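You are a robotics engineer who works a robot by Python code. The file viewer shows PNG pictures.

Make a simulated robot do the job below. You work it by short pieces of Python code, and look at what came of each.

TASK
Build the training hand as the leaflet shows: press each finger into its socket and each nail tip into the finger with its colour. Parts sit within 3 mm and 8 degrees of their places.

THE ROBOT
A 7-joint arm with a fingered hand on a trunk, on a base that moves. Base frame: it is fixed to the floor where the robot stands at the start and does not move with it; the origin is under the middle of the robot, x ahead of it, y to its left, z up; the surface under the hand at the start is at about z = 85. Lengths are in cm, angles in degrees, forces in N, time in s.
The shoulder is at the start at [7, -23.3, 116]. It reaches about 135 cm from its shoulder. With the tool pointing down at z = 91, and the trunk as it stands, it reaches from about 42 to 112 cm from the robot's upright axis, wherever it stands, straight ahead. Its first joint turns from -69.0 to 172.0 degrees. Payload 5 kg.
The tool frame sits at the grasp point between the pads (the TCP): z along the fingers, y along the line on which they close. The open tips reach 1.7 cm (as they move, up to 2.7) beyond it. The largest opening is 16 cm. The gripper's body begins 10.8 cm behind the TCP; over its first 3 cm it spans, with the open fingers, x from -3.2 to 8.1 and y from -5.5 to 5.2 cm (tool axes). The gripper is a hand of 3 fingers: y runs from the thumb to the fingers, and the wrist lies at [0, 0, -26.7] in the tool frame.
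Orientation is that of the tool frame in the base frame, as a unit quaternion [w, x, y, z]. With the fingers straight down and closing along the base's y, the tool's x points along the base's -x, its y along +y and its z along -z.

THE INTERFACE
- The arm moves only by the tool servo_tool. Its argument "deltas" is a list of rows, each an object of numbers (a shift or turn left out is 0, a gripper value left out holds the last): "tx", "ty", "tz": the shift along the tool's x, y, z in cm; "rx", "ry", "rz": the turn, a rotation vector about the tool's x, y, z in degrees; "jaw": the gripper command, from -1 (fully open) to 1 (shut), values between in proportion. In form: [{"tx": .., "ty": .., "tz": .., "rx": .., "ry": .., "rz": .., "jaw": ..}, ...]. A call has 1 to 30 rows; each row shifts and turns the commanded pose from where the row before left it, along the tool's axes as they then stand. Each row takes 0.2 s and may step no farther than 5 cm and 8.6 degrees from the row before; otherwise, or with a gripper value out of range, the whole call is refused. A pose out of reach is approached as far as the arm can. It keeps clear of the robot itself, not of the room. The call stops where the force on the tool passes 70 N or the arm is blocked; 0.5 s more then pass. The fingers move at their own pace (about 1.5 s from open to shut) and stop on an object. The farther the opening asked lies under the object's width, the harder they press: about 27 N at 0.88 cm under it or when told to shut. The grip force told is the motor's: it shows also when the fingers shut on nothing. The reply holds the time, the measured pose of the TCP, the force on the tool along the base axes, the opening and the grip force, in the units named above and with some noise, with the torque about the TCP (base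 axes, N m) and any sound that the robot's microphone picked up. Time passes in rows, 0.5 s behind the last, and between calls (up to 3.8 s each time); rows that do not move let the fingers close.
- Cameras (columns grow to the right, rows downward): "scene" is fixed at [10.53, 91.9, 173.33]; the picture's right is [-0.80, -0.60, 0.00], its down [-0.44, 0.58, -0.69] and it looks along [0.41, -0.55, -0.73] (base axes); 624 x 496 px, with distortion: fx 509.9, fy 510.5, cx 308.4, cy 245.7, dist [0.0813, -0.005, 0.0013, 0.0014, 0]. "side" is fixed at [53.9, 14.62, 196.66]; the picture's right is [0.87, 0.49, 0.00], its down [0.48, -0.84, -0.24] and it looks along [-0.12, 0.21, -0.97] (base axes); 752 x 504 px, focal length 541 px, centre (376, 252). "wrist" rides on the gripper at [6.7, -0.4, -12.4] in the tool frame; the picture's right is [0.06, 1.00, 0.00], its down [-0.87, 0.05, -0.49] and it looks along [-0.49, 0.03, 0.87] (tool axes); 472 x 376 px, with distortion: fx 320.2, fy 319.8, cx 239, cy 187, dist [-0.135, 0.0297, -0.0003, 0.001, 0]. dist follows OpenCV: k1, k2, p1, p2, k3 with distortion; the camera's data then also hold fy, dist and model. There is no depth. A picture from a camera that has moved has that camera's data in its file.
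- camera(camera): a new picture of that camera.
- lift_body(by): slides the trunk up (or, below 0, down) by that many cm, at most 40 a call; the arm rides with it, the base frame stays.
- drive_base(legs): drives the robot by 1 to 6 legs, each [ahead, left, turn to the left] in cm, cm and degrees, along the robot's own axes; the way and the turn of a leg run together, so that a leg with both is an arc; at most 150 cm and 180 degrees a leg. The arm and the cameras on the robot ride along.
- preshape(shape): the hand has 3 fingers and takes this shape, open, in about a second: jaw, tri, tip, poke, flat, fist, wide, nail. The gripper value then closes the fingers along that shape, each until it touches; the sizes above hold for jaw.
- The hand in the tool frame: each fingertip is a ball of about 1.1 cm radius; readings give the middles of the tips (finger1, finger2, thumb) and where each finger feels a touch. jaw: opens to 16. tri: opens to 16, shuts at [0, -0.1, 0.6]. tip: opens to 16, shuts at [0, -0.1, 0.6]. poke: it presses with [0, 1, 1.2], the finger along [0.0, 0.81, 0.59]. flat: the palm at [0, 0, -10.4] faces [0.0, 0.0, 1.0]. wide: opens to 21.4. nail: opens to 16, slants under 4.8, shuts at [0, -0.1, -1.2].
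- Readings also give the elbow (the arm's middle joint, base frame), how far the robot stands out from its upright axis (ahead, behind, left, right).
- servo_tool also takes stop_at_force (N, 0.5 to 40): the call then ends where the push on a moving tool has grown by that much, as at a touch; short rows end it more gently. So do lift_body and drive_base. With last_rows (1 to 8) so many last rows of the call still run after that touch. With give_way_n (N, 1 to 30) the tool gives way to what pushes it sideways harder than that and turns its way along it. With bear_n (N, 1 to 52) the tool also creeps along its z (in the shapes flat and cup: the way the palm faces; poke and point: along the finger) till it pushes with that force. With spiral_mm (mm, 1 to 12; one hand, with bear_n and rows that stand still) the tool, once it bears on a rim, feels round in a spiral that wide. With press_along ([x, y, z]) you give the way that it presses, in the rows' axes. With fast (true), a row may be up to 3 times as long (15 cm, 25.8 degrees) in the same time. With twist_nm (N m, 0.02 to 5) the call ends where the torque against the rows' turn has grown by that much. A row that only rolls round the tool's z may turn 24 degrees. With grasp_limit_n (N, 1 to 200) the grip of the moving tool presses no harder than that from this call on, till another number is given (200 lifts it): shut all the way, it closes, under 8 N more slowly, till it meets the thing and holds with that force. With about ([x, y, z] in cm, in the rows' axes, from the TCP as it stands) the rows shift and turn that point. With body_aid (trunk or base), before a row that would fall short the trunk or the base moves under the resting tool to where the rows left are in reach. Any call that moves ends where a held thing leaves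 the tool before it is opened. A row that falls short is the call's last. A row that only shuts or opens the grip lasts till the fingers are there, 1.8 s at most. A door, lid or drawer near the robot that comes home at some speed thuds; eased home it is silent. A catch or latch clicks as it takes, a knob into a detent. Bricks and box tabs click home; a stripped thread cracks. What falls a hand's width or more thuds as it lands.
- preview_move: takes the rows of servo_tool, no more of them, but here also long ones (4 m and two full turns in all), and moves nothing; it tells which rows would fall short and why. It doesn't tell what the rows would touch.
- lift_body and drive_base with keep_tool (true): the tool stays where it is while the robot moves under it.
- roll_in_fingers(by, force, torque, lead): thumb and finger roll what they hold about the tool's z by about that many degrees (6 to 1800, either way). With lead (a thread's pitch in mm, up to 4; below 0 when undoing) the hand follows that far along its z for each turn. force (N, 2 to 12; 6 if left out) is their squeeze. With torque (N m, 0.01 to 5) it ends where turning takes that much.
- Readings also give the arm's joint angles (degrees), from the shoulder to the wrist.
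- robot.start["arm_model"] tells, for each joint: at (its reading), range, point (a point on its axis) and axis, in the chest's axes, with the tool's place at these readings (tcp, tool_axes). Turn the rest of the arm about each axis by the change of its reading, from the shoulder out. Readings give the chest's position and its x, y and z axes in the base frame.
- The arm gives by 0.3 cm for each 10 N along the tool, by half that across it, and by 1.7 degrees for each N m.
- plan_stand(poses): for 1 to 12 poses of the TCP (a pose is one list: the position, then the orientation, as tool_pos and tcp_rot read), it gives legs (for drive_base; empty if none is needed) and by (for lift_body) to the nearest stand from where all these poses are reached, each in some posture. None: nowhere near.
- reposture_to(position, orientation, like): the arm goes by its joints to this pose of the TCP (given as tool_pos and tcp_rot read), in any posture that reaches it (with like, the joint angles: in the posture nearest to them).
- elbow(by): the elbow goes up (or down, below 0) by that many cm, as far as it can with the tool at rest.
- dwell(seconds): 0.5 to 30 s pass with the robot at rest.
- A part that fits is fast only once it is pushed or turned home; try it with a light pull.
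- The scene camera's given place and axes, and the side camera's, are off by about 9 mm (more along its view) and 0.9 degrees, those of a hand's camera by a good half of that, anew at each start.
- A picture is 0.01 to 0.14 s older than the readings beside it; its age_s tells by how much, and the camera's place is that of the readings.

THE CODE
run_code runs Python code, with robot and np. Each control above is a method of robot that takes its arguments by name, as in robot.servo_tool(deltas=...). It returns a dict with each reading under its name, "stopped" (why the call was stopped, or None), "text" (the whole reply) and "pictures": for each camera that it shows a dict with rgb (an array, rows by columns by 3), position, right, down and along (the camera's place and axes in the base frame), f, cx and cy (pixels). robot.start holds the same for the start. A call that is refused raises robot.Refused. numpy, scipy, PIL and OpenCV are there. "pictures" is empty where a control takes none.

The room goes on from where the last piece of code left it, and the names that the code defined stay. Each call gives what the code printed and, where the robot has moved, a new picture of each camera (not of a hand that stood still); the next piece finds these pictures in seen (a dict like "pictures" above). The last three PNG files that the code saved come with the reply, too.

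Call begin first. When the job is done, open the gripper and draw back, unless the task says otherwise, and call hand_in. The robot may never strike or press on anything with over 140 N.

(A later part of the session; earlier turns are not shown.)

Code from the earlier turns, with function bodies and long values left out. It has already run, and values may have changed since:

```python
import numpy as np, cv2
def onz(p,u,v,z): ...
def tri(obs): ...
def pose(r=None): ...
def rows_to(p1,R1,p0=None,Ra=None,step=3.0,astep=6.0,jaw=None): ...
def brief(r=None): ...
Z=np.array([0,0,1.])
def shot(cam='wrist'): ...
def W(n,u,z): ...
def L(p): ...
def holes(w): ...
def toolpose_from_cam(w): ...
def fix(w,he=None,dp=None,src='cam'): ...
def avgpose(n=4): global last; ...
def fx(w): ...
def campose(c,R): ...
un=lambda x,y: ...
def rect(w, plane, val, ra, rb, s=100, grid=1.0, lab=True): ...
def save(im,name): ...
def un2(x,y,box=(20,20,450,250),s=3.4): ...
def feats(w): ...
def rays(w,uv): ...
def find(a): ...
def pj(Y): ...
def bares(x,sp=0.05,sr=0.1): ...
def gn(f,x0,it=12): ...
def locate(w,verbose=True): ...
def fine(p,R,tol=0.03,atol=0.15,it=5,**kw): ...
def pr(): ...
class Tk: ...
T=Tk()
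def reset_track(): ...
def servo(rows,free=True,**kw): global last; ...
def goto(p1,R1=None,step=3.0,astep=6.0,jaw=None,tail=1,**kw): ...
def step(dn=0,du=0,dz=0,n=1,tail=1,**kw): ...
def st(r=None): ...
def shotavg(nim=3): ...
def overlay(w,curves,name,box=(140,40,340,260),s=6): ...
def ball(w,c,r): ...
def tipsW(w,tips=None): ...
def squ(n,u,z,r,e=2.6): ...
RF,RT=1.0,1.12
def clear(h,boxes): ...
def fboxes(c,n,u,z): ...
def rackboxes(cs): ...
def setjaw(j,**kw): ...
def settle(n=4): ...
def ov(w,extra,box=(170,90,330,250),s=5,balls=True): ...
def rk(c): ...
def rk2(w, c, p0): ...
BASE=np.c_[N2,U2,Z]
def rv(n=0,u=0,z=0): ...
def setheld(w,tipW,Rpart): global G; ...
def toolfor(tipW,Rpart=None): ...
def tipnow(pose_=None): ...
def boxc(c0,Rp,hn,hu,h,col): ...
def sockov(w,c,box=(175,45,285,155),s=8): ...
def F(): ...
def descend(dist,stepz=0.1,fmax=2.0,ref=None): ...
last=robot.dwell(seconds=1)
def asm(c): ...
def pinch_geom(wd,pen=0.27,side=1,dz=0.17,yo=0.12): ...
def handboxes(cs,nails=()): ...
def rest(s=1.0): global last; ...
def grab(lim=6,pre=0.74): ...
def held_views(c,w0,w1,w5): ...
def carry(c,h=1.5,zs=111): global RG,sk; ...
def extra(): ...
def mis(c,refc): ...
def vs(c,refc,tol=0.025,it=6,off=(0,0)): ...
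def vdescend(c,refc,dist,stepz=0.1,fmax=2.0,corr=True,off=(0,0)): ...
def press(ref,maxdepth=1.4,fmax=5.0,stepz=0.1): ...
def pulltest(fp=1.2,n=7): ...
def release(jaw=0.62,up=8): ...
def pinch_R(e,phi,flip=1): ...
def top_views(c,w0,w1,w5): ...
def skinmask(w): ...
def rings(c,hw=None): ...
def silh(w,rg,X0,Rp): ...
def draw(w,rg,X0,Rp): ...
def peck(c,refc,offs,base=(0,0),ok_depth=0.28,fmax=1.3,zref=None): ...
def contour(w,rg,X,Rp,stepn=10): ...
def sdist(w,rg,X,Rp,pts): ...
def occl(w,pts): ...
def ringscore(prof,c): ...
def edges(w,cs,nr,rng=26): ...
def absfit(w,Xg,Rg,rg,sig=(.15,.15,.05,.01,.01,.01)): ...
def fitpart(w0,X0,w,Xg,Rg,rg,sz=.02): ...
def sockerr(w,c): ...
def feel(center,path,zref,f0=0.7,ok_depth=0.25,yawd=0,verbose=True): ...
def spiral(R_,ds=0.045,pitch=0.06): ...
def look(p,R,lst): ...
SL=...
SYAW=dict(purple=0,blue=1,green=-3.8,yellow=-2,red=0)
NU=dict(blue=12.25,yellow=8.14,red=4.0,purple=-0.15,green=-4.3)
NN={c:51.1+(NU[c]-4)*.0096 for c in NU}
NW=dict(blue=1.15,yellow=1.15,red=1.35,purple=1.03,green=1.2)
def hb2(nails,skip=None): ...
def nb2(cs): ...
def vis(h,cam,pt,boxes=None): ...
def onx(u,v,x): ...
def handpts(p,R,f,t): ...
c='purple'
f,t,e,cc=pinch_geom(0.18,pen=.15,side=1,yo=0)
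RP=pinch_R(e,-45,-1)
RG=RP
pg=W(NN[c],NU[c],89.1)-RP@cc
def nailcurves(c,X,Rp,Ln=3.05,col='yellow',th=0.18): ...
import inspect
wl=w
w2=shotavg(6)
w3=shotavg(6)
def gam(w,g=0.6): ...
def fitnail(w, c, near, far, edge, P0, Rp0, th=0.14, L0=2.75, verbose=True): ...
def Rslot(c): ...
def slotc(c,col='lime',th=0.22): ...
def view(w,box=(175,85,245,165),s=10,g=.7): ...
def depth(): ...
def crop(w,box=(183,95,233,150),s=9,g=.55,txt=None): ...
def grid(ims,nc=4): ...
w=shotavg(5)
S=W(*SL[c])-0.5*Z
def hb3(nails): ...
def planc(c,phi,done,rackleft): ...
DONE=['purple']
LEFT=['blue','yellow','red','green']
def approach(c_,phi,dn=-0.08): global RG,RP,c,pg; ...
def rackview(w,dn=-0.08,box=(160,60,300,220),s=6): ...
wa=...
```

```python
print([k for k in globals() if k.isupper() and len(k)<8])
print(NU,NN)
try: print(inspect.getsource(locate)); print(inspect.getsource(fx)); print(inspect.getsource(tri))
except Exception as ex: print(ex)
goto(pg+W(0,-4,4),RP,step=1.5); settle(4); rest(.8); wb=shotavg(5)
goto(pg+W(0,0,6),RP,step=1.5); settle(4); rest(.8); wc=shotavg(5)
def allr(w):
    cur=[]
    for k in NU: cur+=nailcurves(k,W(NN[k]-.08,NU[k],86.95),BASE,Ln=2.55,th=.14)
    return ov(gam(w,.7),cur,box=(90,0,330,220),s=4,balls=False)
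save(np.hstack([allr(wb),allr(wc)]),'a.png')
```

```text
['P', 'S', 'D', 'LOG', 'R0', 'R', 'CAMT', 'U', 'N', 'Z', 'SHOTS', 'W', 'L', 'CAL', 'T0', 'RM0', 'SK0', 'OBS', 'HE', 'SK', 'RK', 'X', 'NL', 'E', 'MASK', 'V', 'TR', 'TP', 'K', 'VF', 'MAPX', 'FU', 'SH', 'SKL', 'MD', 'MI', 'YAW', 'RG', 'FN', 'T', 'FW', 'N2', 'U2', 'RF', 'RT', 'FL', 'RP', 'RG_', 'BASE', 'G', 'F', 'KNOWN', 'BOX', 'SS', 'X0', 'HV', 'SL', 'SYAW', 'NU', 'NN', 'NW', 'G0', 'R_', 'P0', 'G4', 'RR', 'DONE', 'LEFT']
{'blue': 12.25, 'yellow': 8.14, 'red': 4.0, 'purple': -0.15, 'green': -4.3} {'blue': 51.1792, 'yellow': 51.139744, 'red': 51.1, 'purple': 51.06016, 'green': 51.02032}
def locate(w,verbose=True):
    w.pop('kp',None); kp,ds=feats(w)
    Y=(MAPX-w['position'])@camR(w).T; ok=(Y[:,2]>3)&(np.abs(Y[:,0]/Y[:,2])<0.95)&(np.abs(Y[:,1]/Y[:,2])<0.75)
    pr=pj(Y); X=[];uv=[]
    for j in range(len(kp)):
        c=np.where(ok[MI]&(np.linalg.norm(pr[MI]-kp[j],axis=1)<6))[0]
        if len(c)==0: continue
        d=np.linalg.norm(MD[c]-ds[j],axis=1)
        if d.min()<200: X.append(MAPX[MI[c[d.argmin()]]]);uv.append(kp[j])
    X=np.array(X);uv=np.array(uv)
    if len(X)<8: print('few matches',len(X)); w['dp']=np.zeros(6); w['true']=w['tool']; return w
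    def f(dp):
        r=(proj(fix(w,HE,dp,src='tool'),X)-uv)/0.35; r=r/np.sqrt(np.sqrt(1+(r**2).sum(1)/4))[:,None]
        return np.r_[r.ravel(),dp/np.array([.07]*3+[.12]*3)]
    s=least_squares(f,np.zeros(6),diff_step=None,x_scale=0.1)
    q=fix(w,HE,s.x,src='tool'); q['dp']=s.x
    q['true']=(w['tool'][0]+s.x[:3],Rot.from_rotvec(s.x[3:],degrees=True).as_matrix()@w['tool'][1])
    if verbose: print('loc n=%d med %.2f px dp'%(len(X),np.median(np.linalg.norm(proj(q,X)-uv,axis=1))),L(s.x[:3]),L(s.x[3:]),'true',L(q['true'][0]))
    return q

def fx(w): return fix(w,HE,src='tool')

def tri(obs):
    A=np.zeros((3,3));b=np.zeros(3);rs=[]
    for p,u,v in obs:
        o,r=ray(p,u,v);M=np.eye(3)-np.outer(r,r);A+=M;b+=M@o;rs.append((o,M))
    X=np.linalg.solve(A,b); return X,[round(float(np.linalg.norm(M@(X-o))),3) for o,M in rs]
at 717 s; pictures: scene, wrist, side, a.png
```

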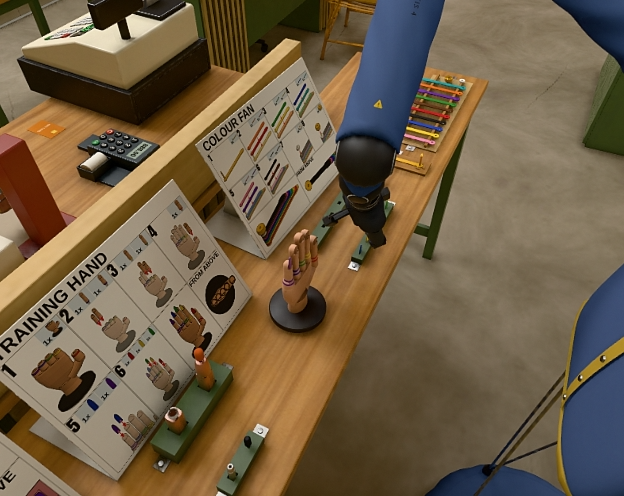

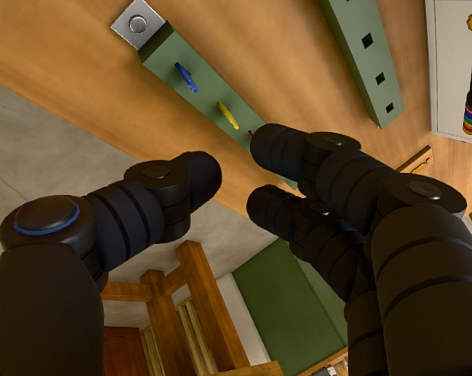

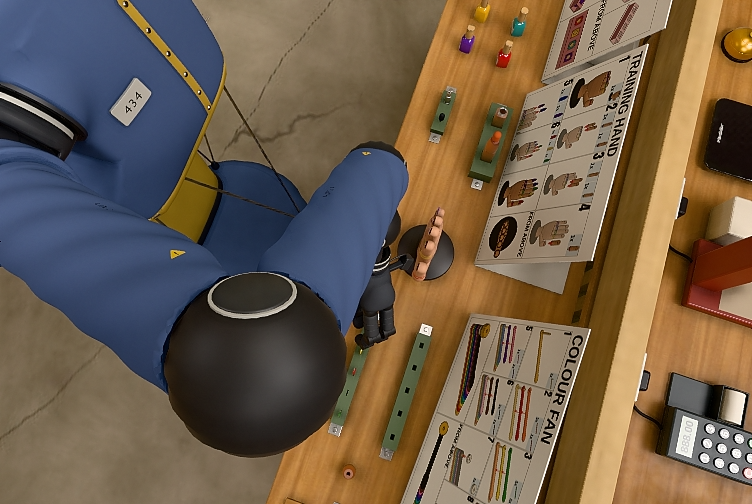

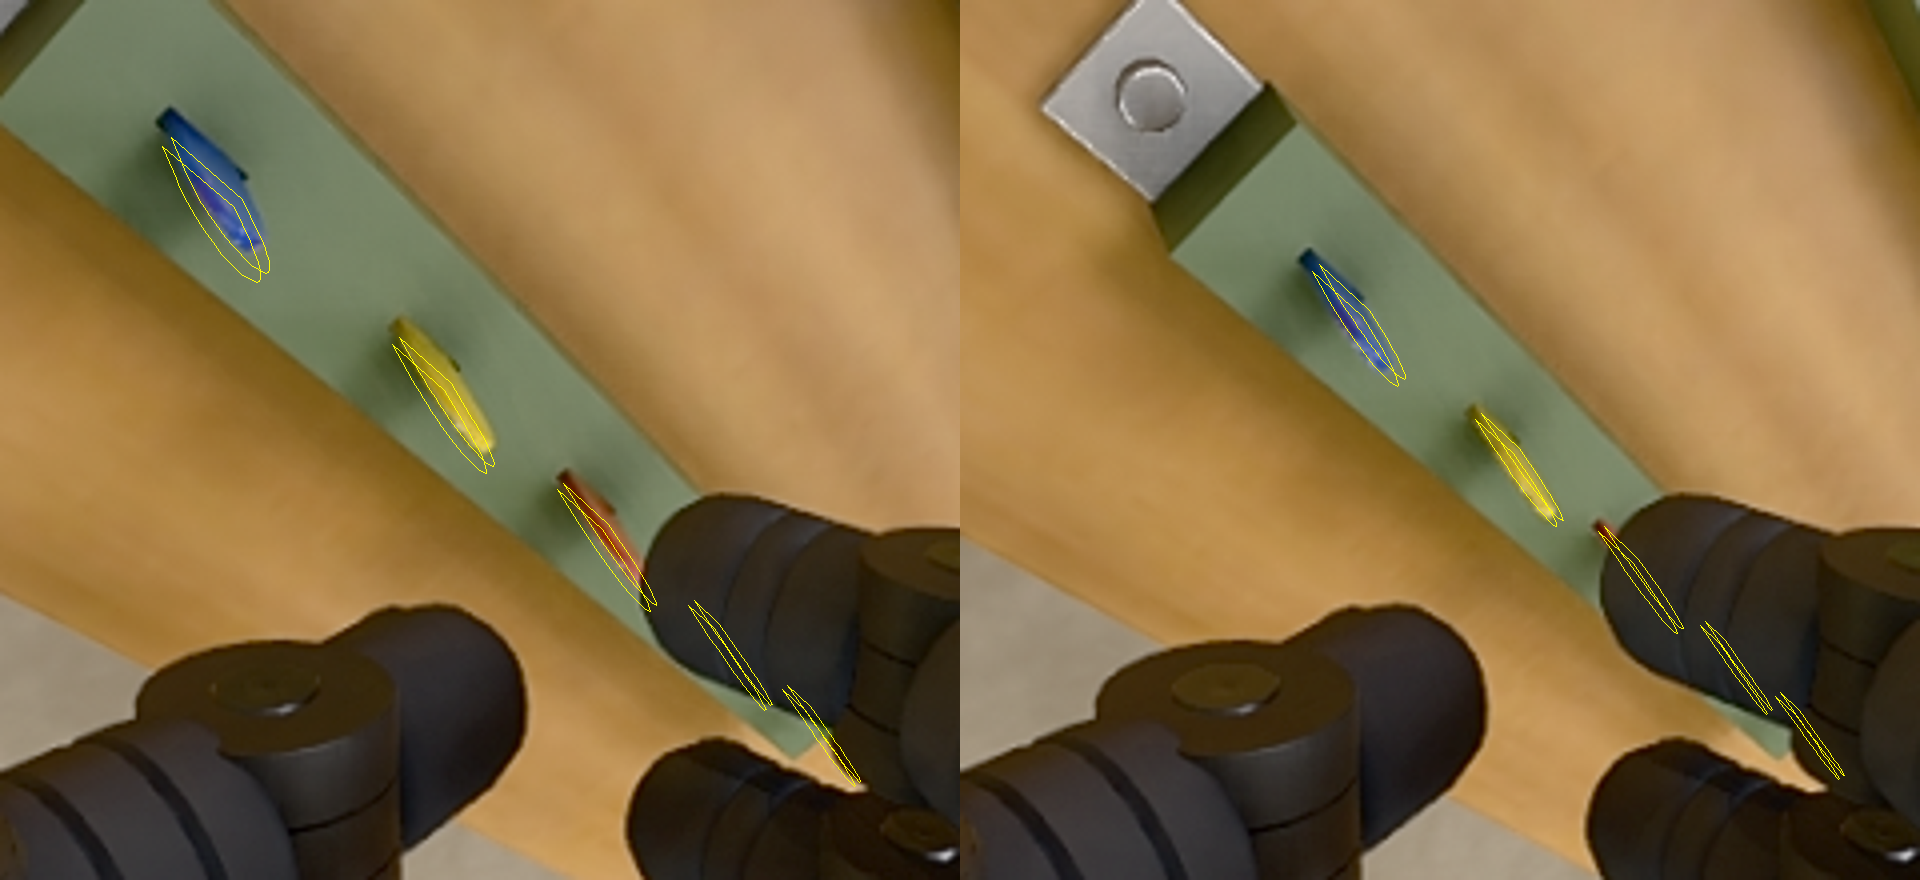

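```python
for nm,o in [('near',[(wa,202.8,106.0),(wb,130.75,28.25),(wc,176,63.5)]),('tip',[(wa,229.5,144.0),(wb,152,61.5),(wc,195.75,91.25)]),('ynear',[(wb,189.3,80.5),(wc,217.5,102.2)]),('ytip',[(wb,211,111.5),(wc,236.7,128.3)])]:
    X,r=tri(o); print(nm,L(X),r,[L(onz(w,a,b,86.95 if 'near' in nm else 89.5)) for w,a,b in o])
goto(pg+W(0.1,0.28,1.2),RP,step=1.5); settle(4); rest(.8); wa2=shotavg(5); st()
NU0=dict(NU); NN0=dict(NN)
NU={k:v+0.27 for k,v in NU0.items()}
save(rackview(wa2,dn=0.02),'a.png')
```

```text
near [51.2  12.93 86.66] [0.034, 0.075, 0.108] [array([51.3 , 13.15, 86.95]), array([51.33, 13.05, 86.95]), array([51.14, 13.07, 86.95])]
tip [51.17 12.2  89.11] [0.044, 0.054, 0.096] [array([51.31, 12.57, 89.5 ]), array([51.3 , 12.39, 89.5 ]), array([51.15, 12.47, 89.5 ])]
ynear [51.08  8.56 86.48] [0.105, 0.105] [array([51.27,  8.87, 86.95]), array([51.06,  8.9 , 86.95])]
ytip [51.05  7.81 88.91] [0.098, 0.098] [array([51.28,  8.31, 89.5 ]), array([51.07,  8.34, 89.5 ])]
cmd [50.59 12.31 90.91] nuz [50.58 12.3  90.89] rot [-0.39  0.05 -0.  ] F [ 0.15 -0.03 -0.07] T [-0.03 -0.    0.  ] open 1.21 ff 0.1 [[1.53, 1.53, 0.75], [-1.52, 1.81, 0.68], [-0.04, -1.74, 0.54]] []
at 722 s; pictures: scene, wrist, side, a.png
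```

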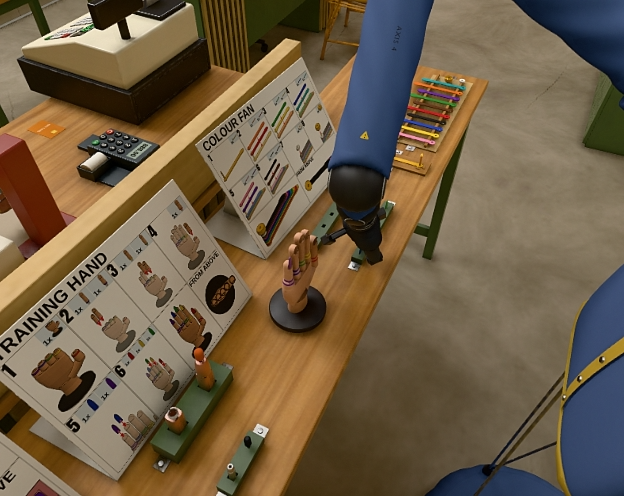

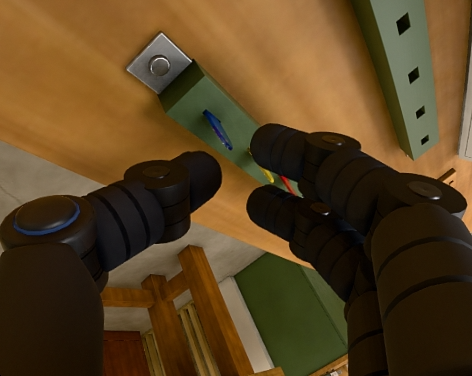

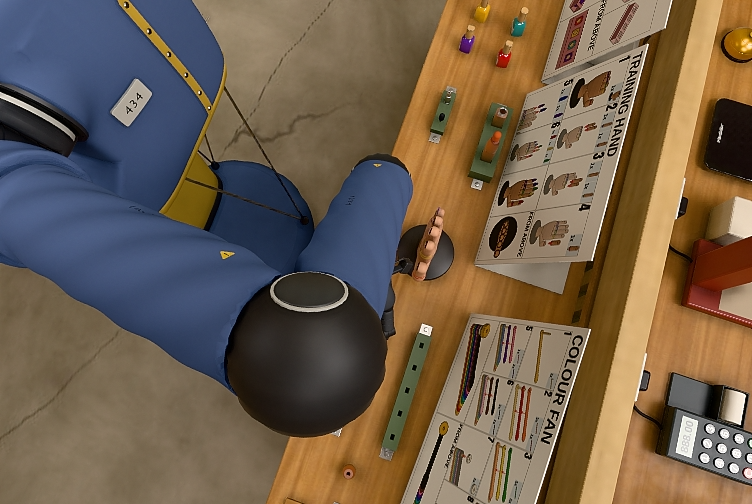

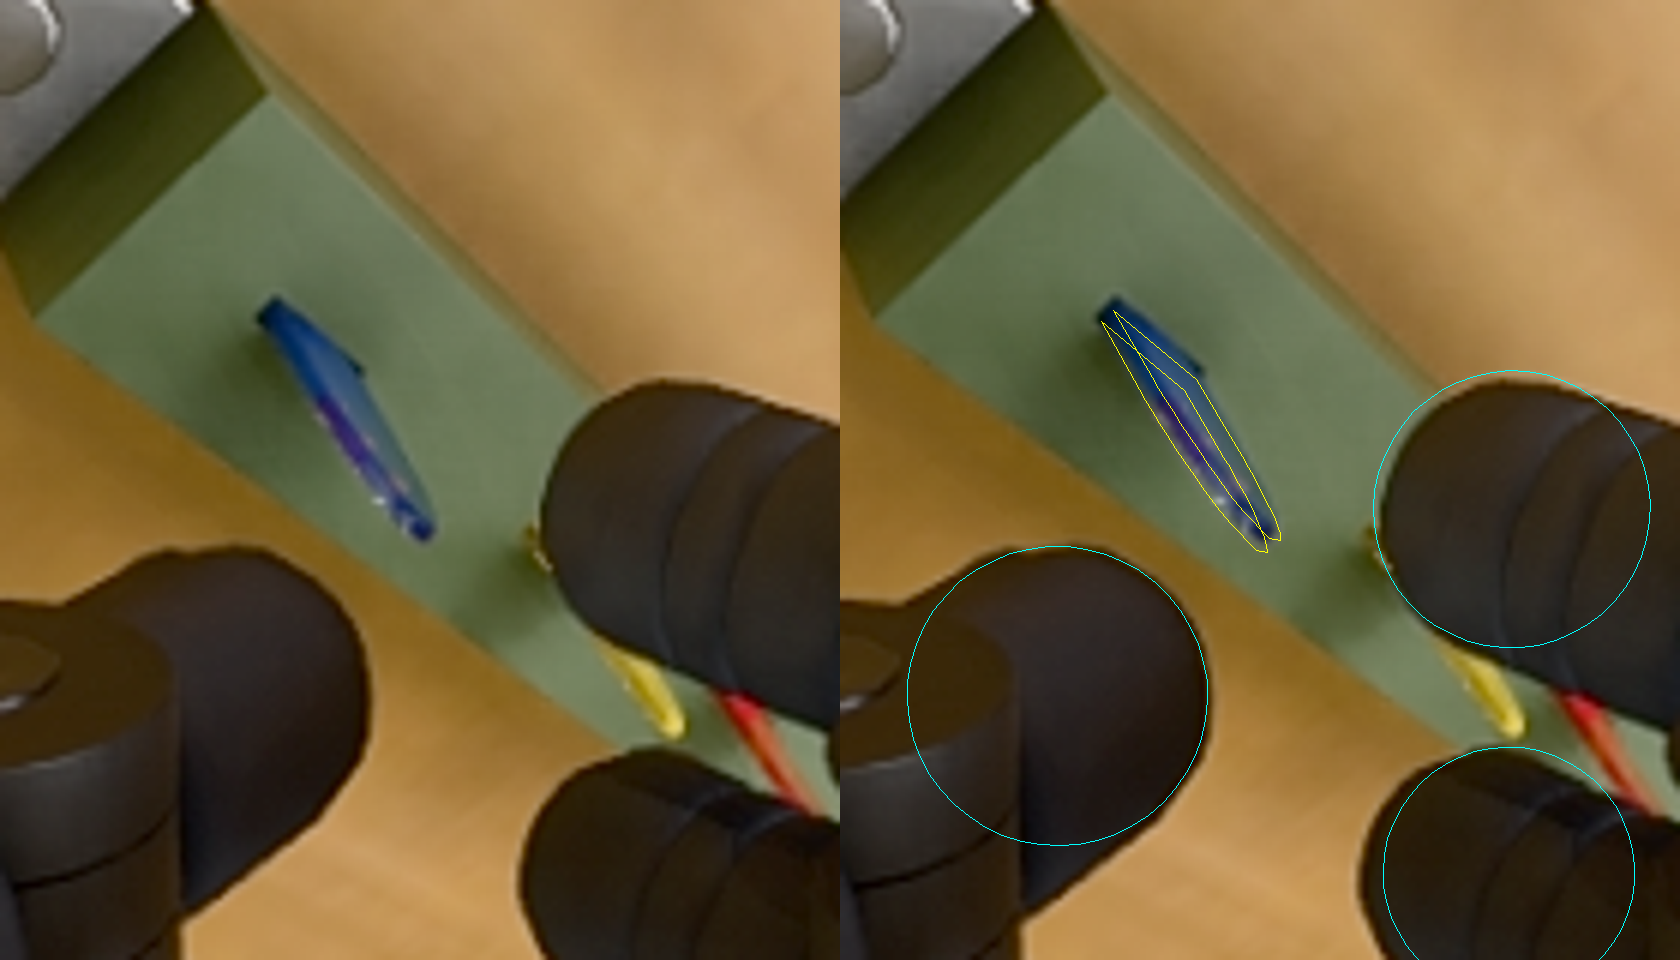

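```python
tb=np.array([0,-1.74,0.5])
pt=W(51.22,12.38,89.5+RT)-RP@tb
print(L(pt),clear(handpts(pt-0.5*Z,RP,f+[0,.95,0],t-[0,.95,0]),{**nb2(['yellow','red','green']),**hb3(DONE)})[:3])
goto(T.p+1.5*Z,step=1); goto(pt+0.8*Z,RP,step=1); settle(4); goto(pt+0.2*Z,RP,step=.3); rest(.5); print(F())
for k in range(14):
    step(dz=-0.06,tail=5); f_=F(); tl=[l for l in last['text'].split('\n') if l.startswith('touch')]
    print('ball bottom %.2f read %.2f'%(L(T.p+T.R@tb)[2]-RT,(pose()[0]+T.R@tb)[2]-RT),f_,tl)
    if f_[2]>0.9: break
step(dz=1.0,n=2); st()
```

```text
[52.41 11.61 91.75] [(0.06, 'body', 'red_up'), (0.32, 'body', 'red_lo'), (1.72, 'f2', 'yellow')]
[-0.16 -0.17  0.02]
ball bottom 89.63 read 89.64 [-0.08 -0.1  -0.18] []
ball bottom 89.57 read 89.55 [-0.19  0.29 -0.16] []
ball bottom 89.49 read 89.34 [ 0.   -0.03 -0.36] []
ball bottom 89.43 read 89.34 [ 0.41 -0.11 -0.13] []
ball bottom 89.38 read 89.40 [ 0.2   0.08 -0.11] []
ball bottom 89.33 read 89.46 [-0.03  0.1  -0.26] []
ball bottom 89.27 read 89.25 [-0.3  -0.06  2.08] ['touch: [-, -, [0.21, -2.22, 1.53]]']
cmd [52.44 11.64 92.52] nuz [52.38 11.75 92.54] rot [-0.07  0.27 -0.  ] F [ 0.02 -0.41  0.1 ] T [ 0.02 -0.02  0.02] open 1.23 ff 0.0 [[1.53, 1.53, 0.75], [-1.52, 1.81, 0.68], [0.0, -1.89, 0.46]] []
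at 737 s; pictures: scene, wrist, side
```

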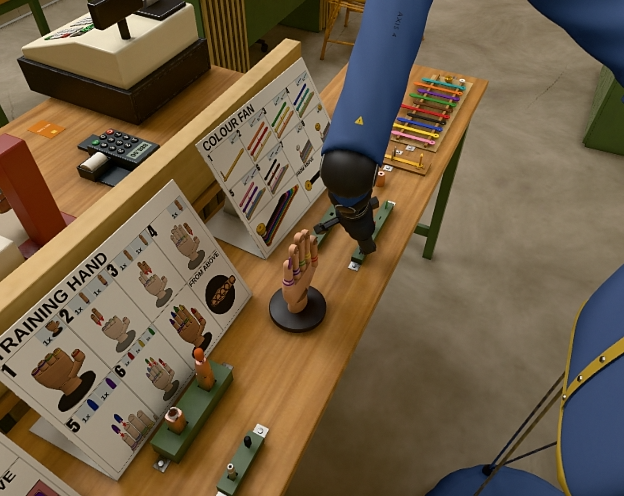

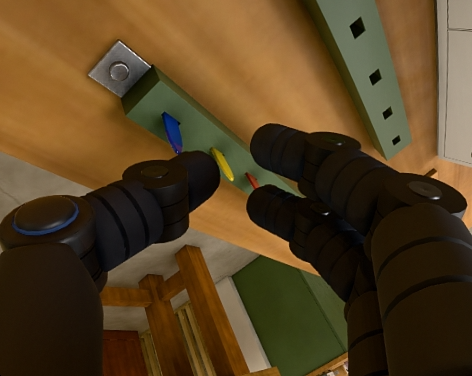

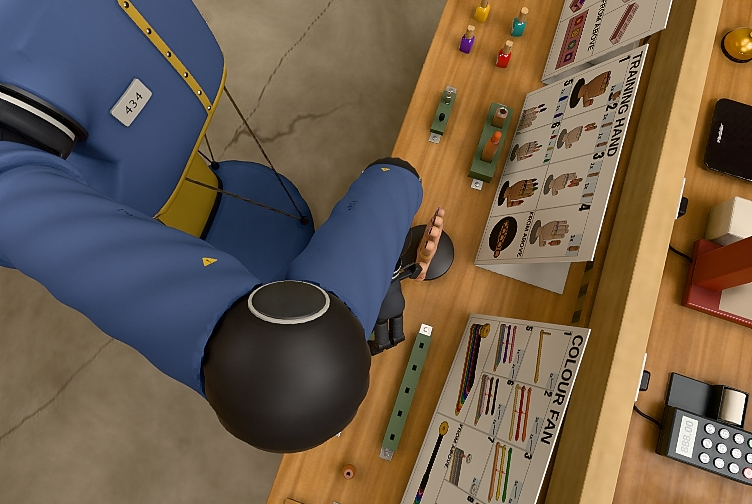

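```python
ZT=89.33; ZR=86.78
NU={k:v+0.15 for k,v in NU0.items()}
def rackview(w,dn=0,du=0,box=(170,80,280,200),s=7):
    X=W(NN[c]+dn,NU[c]+du,ZR)
    return np.hstack([ov(gam(w,.7),[],box=box,s=s,balls=False),ov(gam(w,.7),nailcurves(c,X,BASE,Ln=ZT-ZR,th=.14),box=box,s=s)])
NN['blue']=51.22
pg=W(NN[c],NU[c],ZT-0.34)-RP@cc
goto(pg+W(0,0,2.8),RP,step=1); goto(pg+1.0*Z,RP,step=.7); settle(4); goto(pg,RP,step=.3); rest(1); st()
w0=shotavg(5); save(rackview(w0),'a.png')
```

```text
cmd [50.6  12.18 89.66] nuz [50.6  12.14 89.78] rot [ 0.29 -0.12 -0.04] F [ 0.34  0.18 -0.13] T [ 0.02  0.01 -0.02] open 1.23 ff 0.1 [[1.53, 1.53, 0.75], [-1.52, 1.81, 0.68], [0.0, -1.89, 0.46]] []
at 744 s; pictures: scene, wrist, side, a.png
```

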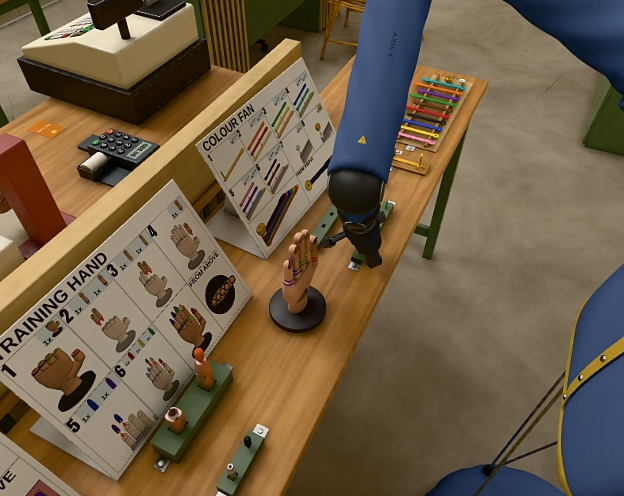

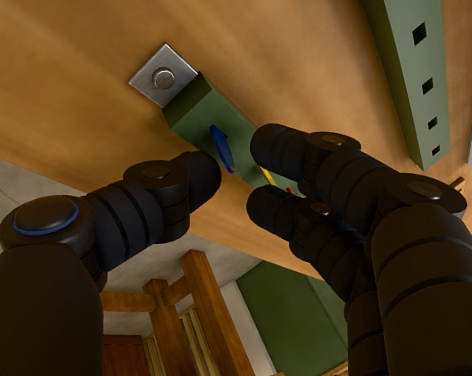

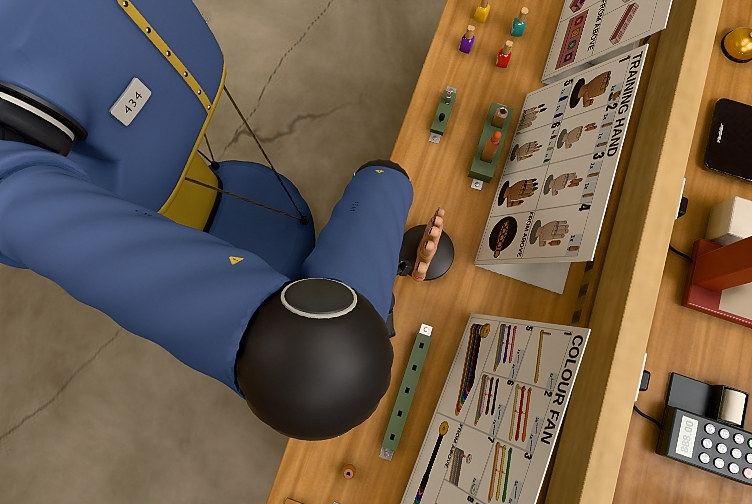

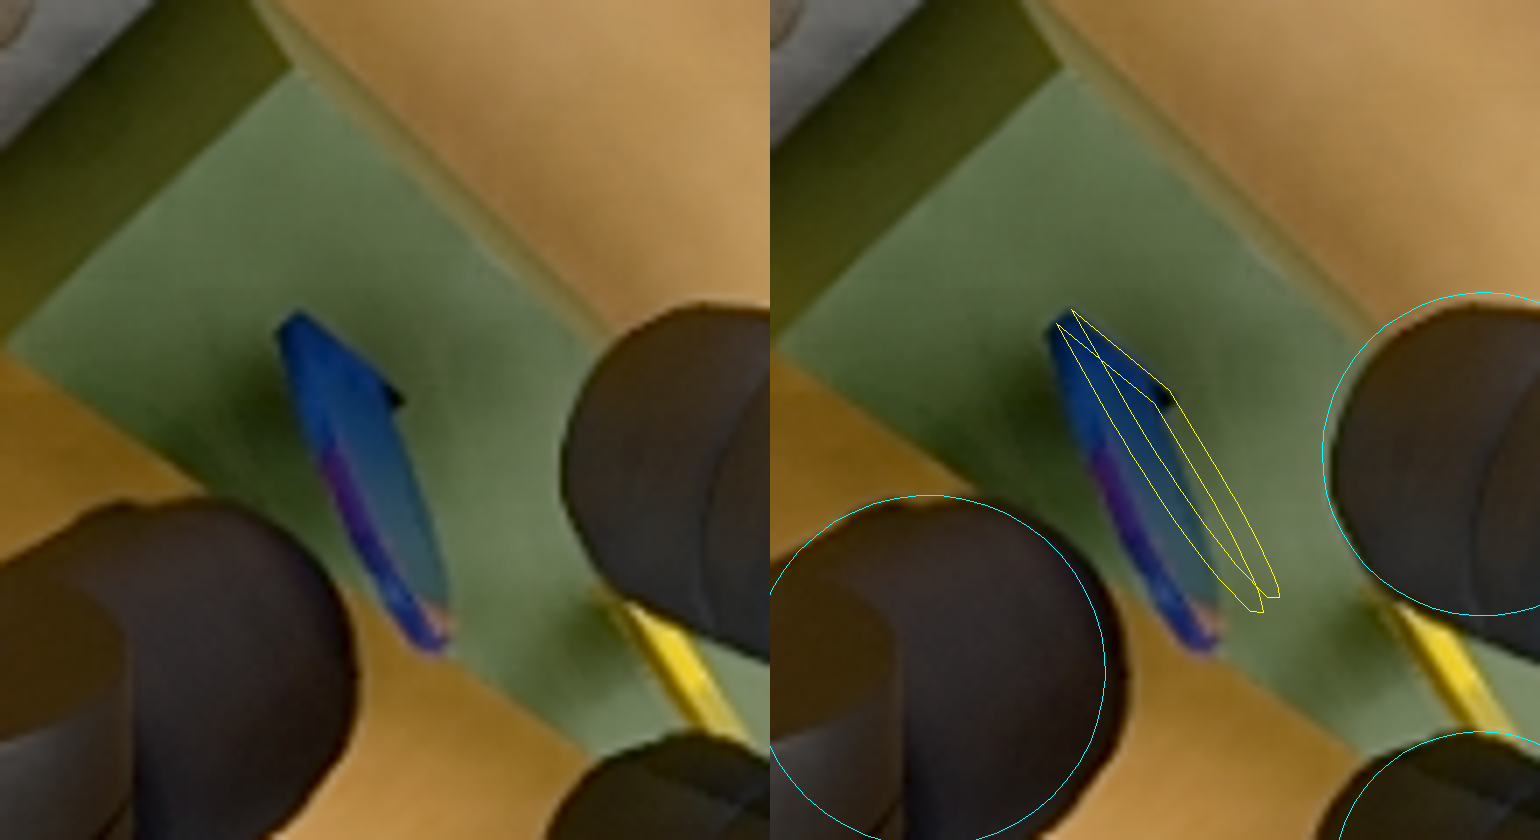

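```python
servo([{'jaw':.93},{},{}],grasp_limit_n=4,free=False); rest(.5); w05=shotavg(3)
servo([{'jaw':1},{},{},{}],grasp_limit_n=4,free=False); rest(1.0); st(); print(extra())
w1=shotavg(4)
save(np.vstack([rackview(w05,s=5),rackview(w1,s=5)]),'a.png')
```

```text
cmd [50.6  12.18 89.66] nuz [50.6  12.14 89.78] rot [ 0.29 -0.12 -0.04] F [ 0.05 -0.17  0.01] T [-0.02  0.02  0.04] open 0.0 ff 3.9 [[1.53, 0.74, 0.63], [-1.54, 0.69, 0.62], [0.01, -0.73, 0.41]] ['touch: [[0.87, 0.08, 0.55], -, [0.31, 0.0, 0.54]]']
[]
at 748 s; pictures: scene, wrist, side, a.png
```

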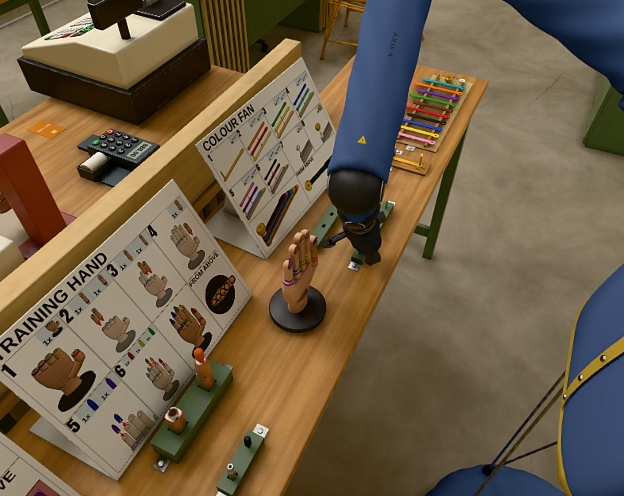

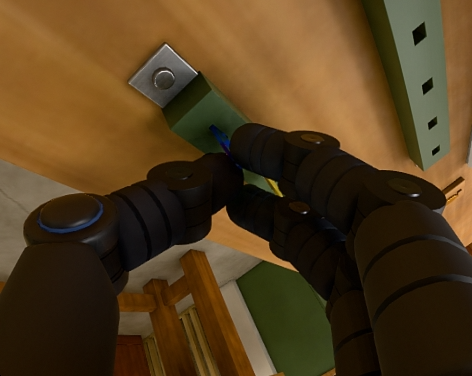

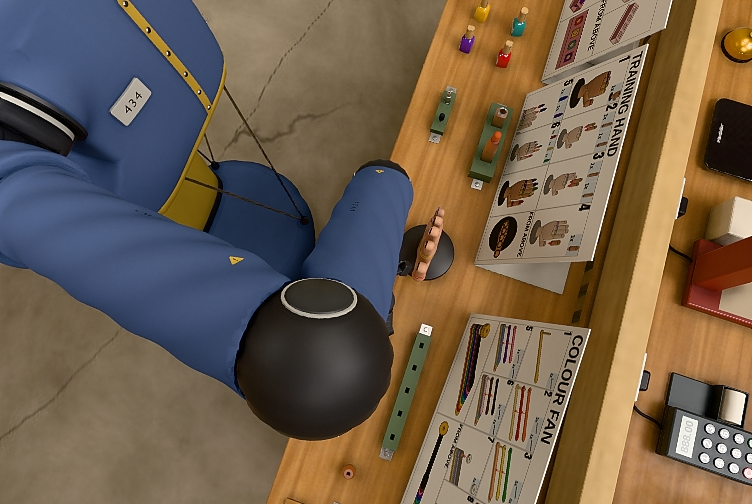

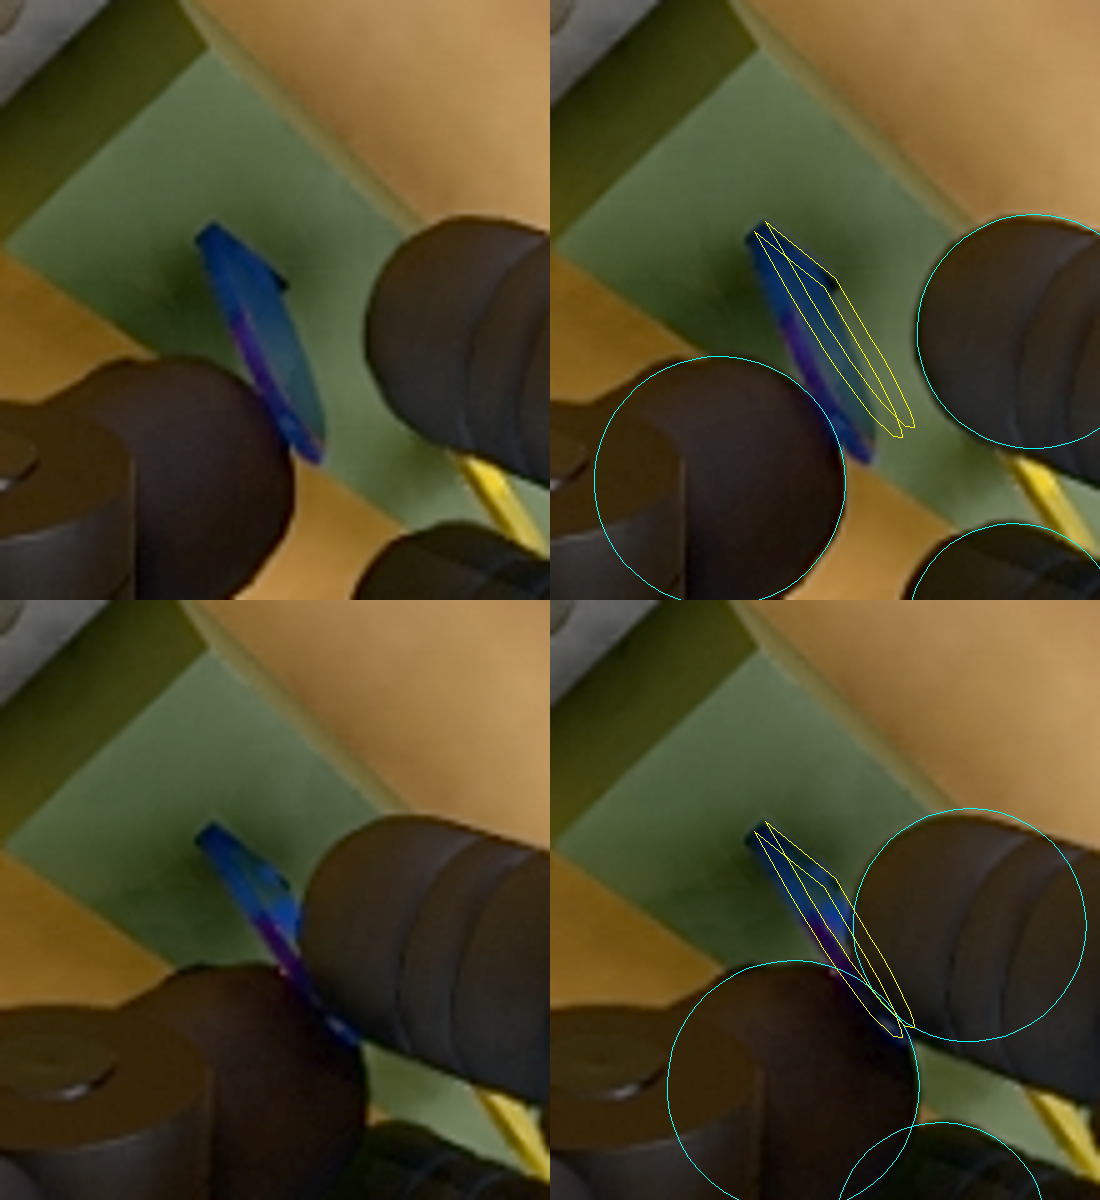

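```python
def liftout():
    global wl,w2,w3
    setheld(w1,W(NN[c]-.03,NU[c],ZT-3.14),BASE)
    for dz in (0.25,0.35,0.6):
        step(dz=dz,n=3,tail=3); print(F(),last['finger_force'],extra())
    wl=shotavg(3)
    step(dz=1.5,n=4,tail=2); rest(0.5); w2=shotavg(4)
    step(dz=3,dn=-1,n=4,tail=2); rest(1.5); w3=shotavg(8); st()
    Xn,Rn=tipnow(w3['tool'])
    save(np.hstack([ov(gam(w),[],box=(190,95,250,175),s=8,balls=False) for w in (wl,w2,w3)]+[ov(gam(w3),nailcurves(c,Xn,Rn,Ln=3.14,th=.14),box=(190,95,250,175),s=8)]),'a.png')
liftout()
```

```text
[-0.25  0.17  0.21] 3.5 []
[-0.22 -0.3  -0.01] 4.0 []
[-0.1   0.25 -0.13] 4.0 []
cmd [49.6  12.16 95.37] nuz [49.58 12.17 95.38] rot [-0.14  0.13  0.03] F [ 0.07 -0.02  0.02] T [0.01 0.02 0.02] open 0.0 ff 3.8 [[1.47, 0.73, 0.54], [-1.54, 0.69, 0.62], [0.01, -0.73, 0.41]] ['touch: [[0.88, 0.12, 0.5], -, [0.31, 0.01, 0.45]]']
at 757 s; pictures: scene, wrist, side, a.png
```

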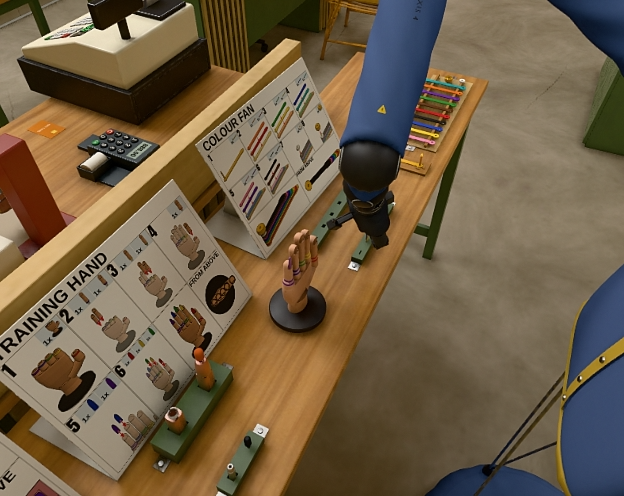

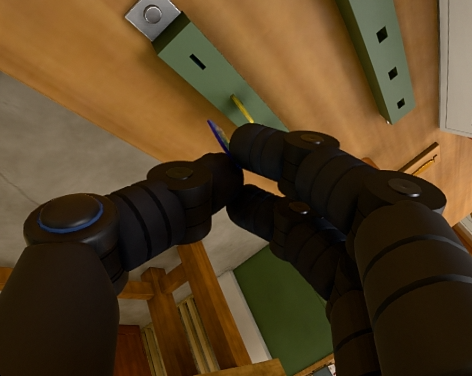

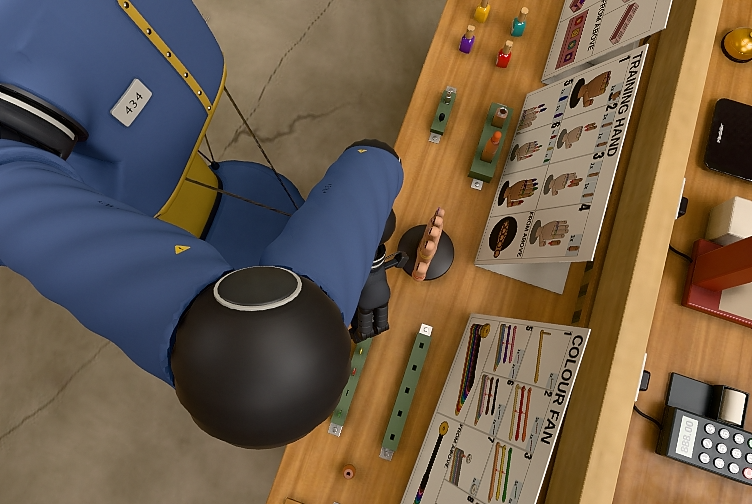

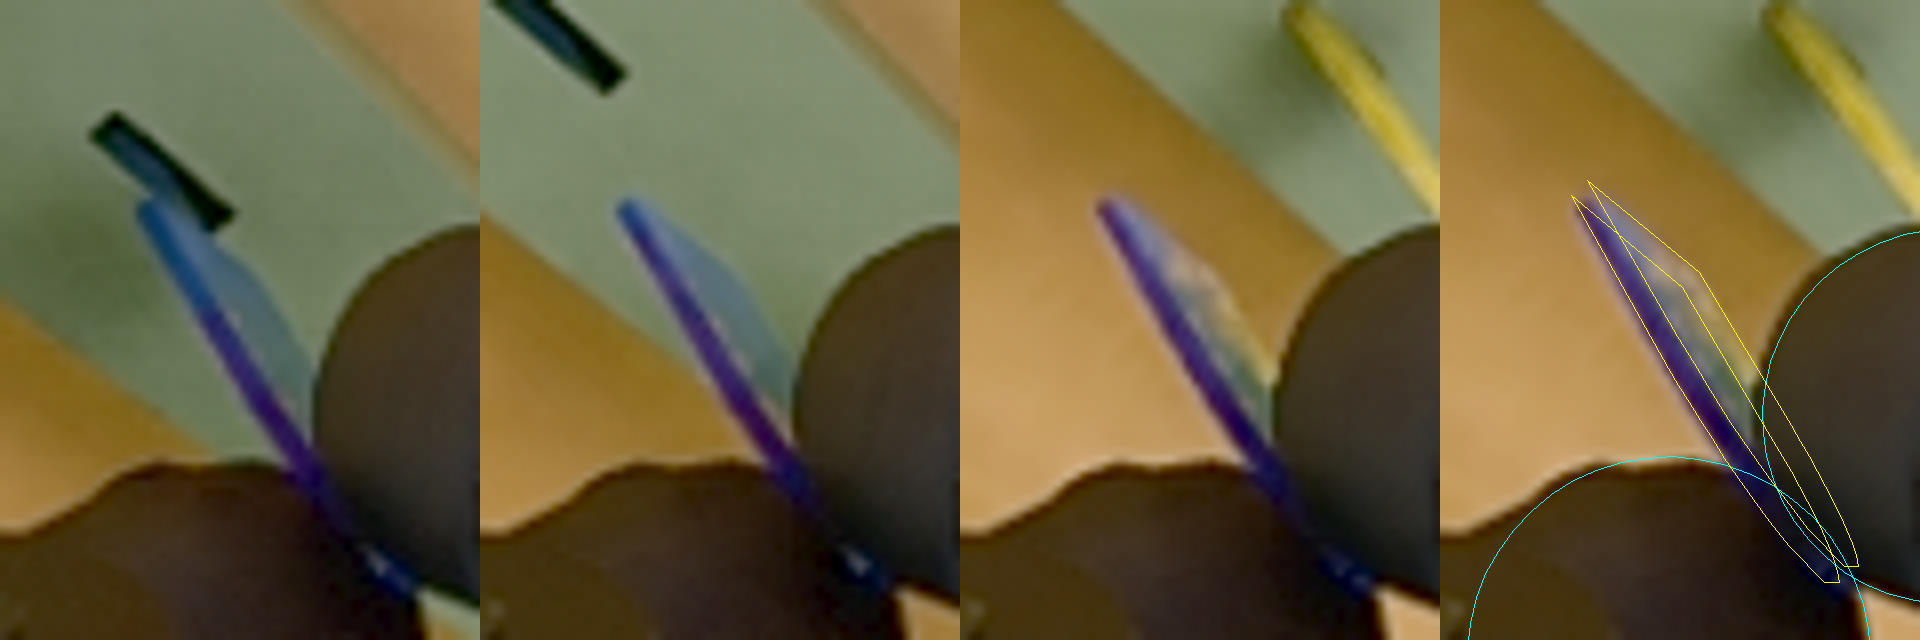

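```python
p_,R_=w3['tool']; Xn,Rn=tipnow(w3['tool']); P0=Xn+Rn[:,2]*2.8; print(R_.T@(P0-p_))
Xb,Rp,x=fitnail(w3,c,(207.9,119.9),(221.4,128.5,1),(219.6,140.5),P0,Rn,L0=2.8)
setheld(w3,Xb,Rp)
def carryn(c,h=2.5,dn=-0.2):
    boxes=hb3(DONE)
    for dz in (1.5,0,-0.3,-0.55):
        p,R=toolfor(W(*SL[c])+dz*Z,Rslot(c)); print(dz,clear(handpts(p,R,f,t),boxes)[:3])
    p,R=toolfor(W(*SL[c])+W(dn,0,h+2),Rslot(c)); n0,u0,z0=L(T.p); zt=max(114,L(p)[2])
    path=[(W(n0,u0,zt),T.R),(W(L(p)[0],L(p)[1],zt),R),(p,R),toolfor(W(*SL[c])-0.6*Z,Rslot(c))]
    rows=[];pp,RR=T.p,T.R; worst=[]
    for i,(a,b) in enumerate(path):
        rows+=rows_to(a,b,pp,RR,step=5,astep=8)
        if i<3: worst+=[clear(handpts(pp+(a-pp)*s_,b,f,t),boxes)[0] for s_ in np.linspace(0,1,15)]
        pp,RR=a,b
    txt=robot.preview_move(deltas=rows)['text']; print(txt.split('\n')[0],min(worst))
    assert 'every row is in reach' in txt and min(worst)[0]>0.8
    goto(*path[0],step=2.0); goto(*path[1],step=2.0); goto(*path[2],step=1.0); settle(4)
    goto(*toolfor(W(*SL[c])+W(dn,0,h),Rslot(c)),step=0.7); rest(1); st()
carryn(c,h=1.9)
wA=shotavg(6); save(view(wA,box=(175,80,255,170)),'a.png')
```

```text
[0.77 0.02 0.52]
fit [ 1.24 -0.12  0.61 -0.   -0.03  2.66] [-1.  -0.9  1.6  1.6  0.1  0.8 -0.   0.1 -0.1 -0.4 -0.5]
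1.5 [(1.32, 'f1', 'green_up'), (1.46, 'th', 'green_up'), (1.82, 'f1', 'blue_up')]
0 [(0.32, 'f1', 'blue_up'), (0.39, 'f1', 'green_up'), (0.67, 'th', 'blue_up')]
-0.3 [(0.02, 'f1', 'blue_up'), (0.33, 'f1', 'green_up'), (0.46, 'th', 'blue_up')]
-0.55 [(-0.23, 'f1', 'blue_up'), (0.3, 'f1', 'green_up'), (0.31, 'th', 'blue_up')]
every row is in reach (2.99, 'body', 'red_up')
cmd [ 56.11  32.93 109.76] nuz [ 56.12  32.9  109.77] rot [-0.99  0.06  0.29] F [ 0.24  0.02 -0.12] T [-0.02 -0.03  0.  ] open 0.0 ff 4.0 [[1.47, 0.73, 0.54], [-1.54, 0.69, 0.62], [0.01, -0.73, 0.41]] ['touch: [[0.84, 0.09, 0.52], -, [0.27, -0.03, 0.48]]']
at 768 s; pictures: scene, wrist, side, a.png
```

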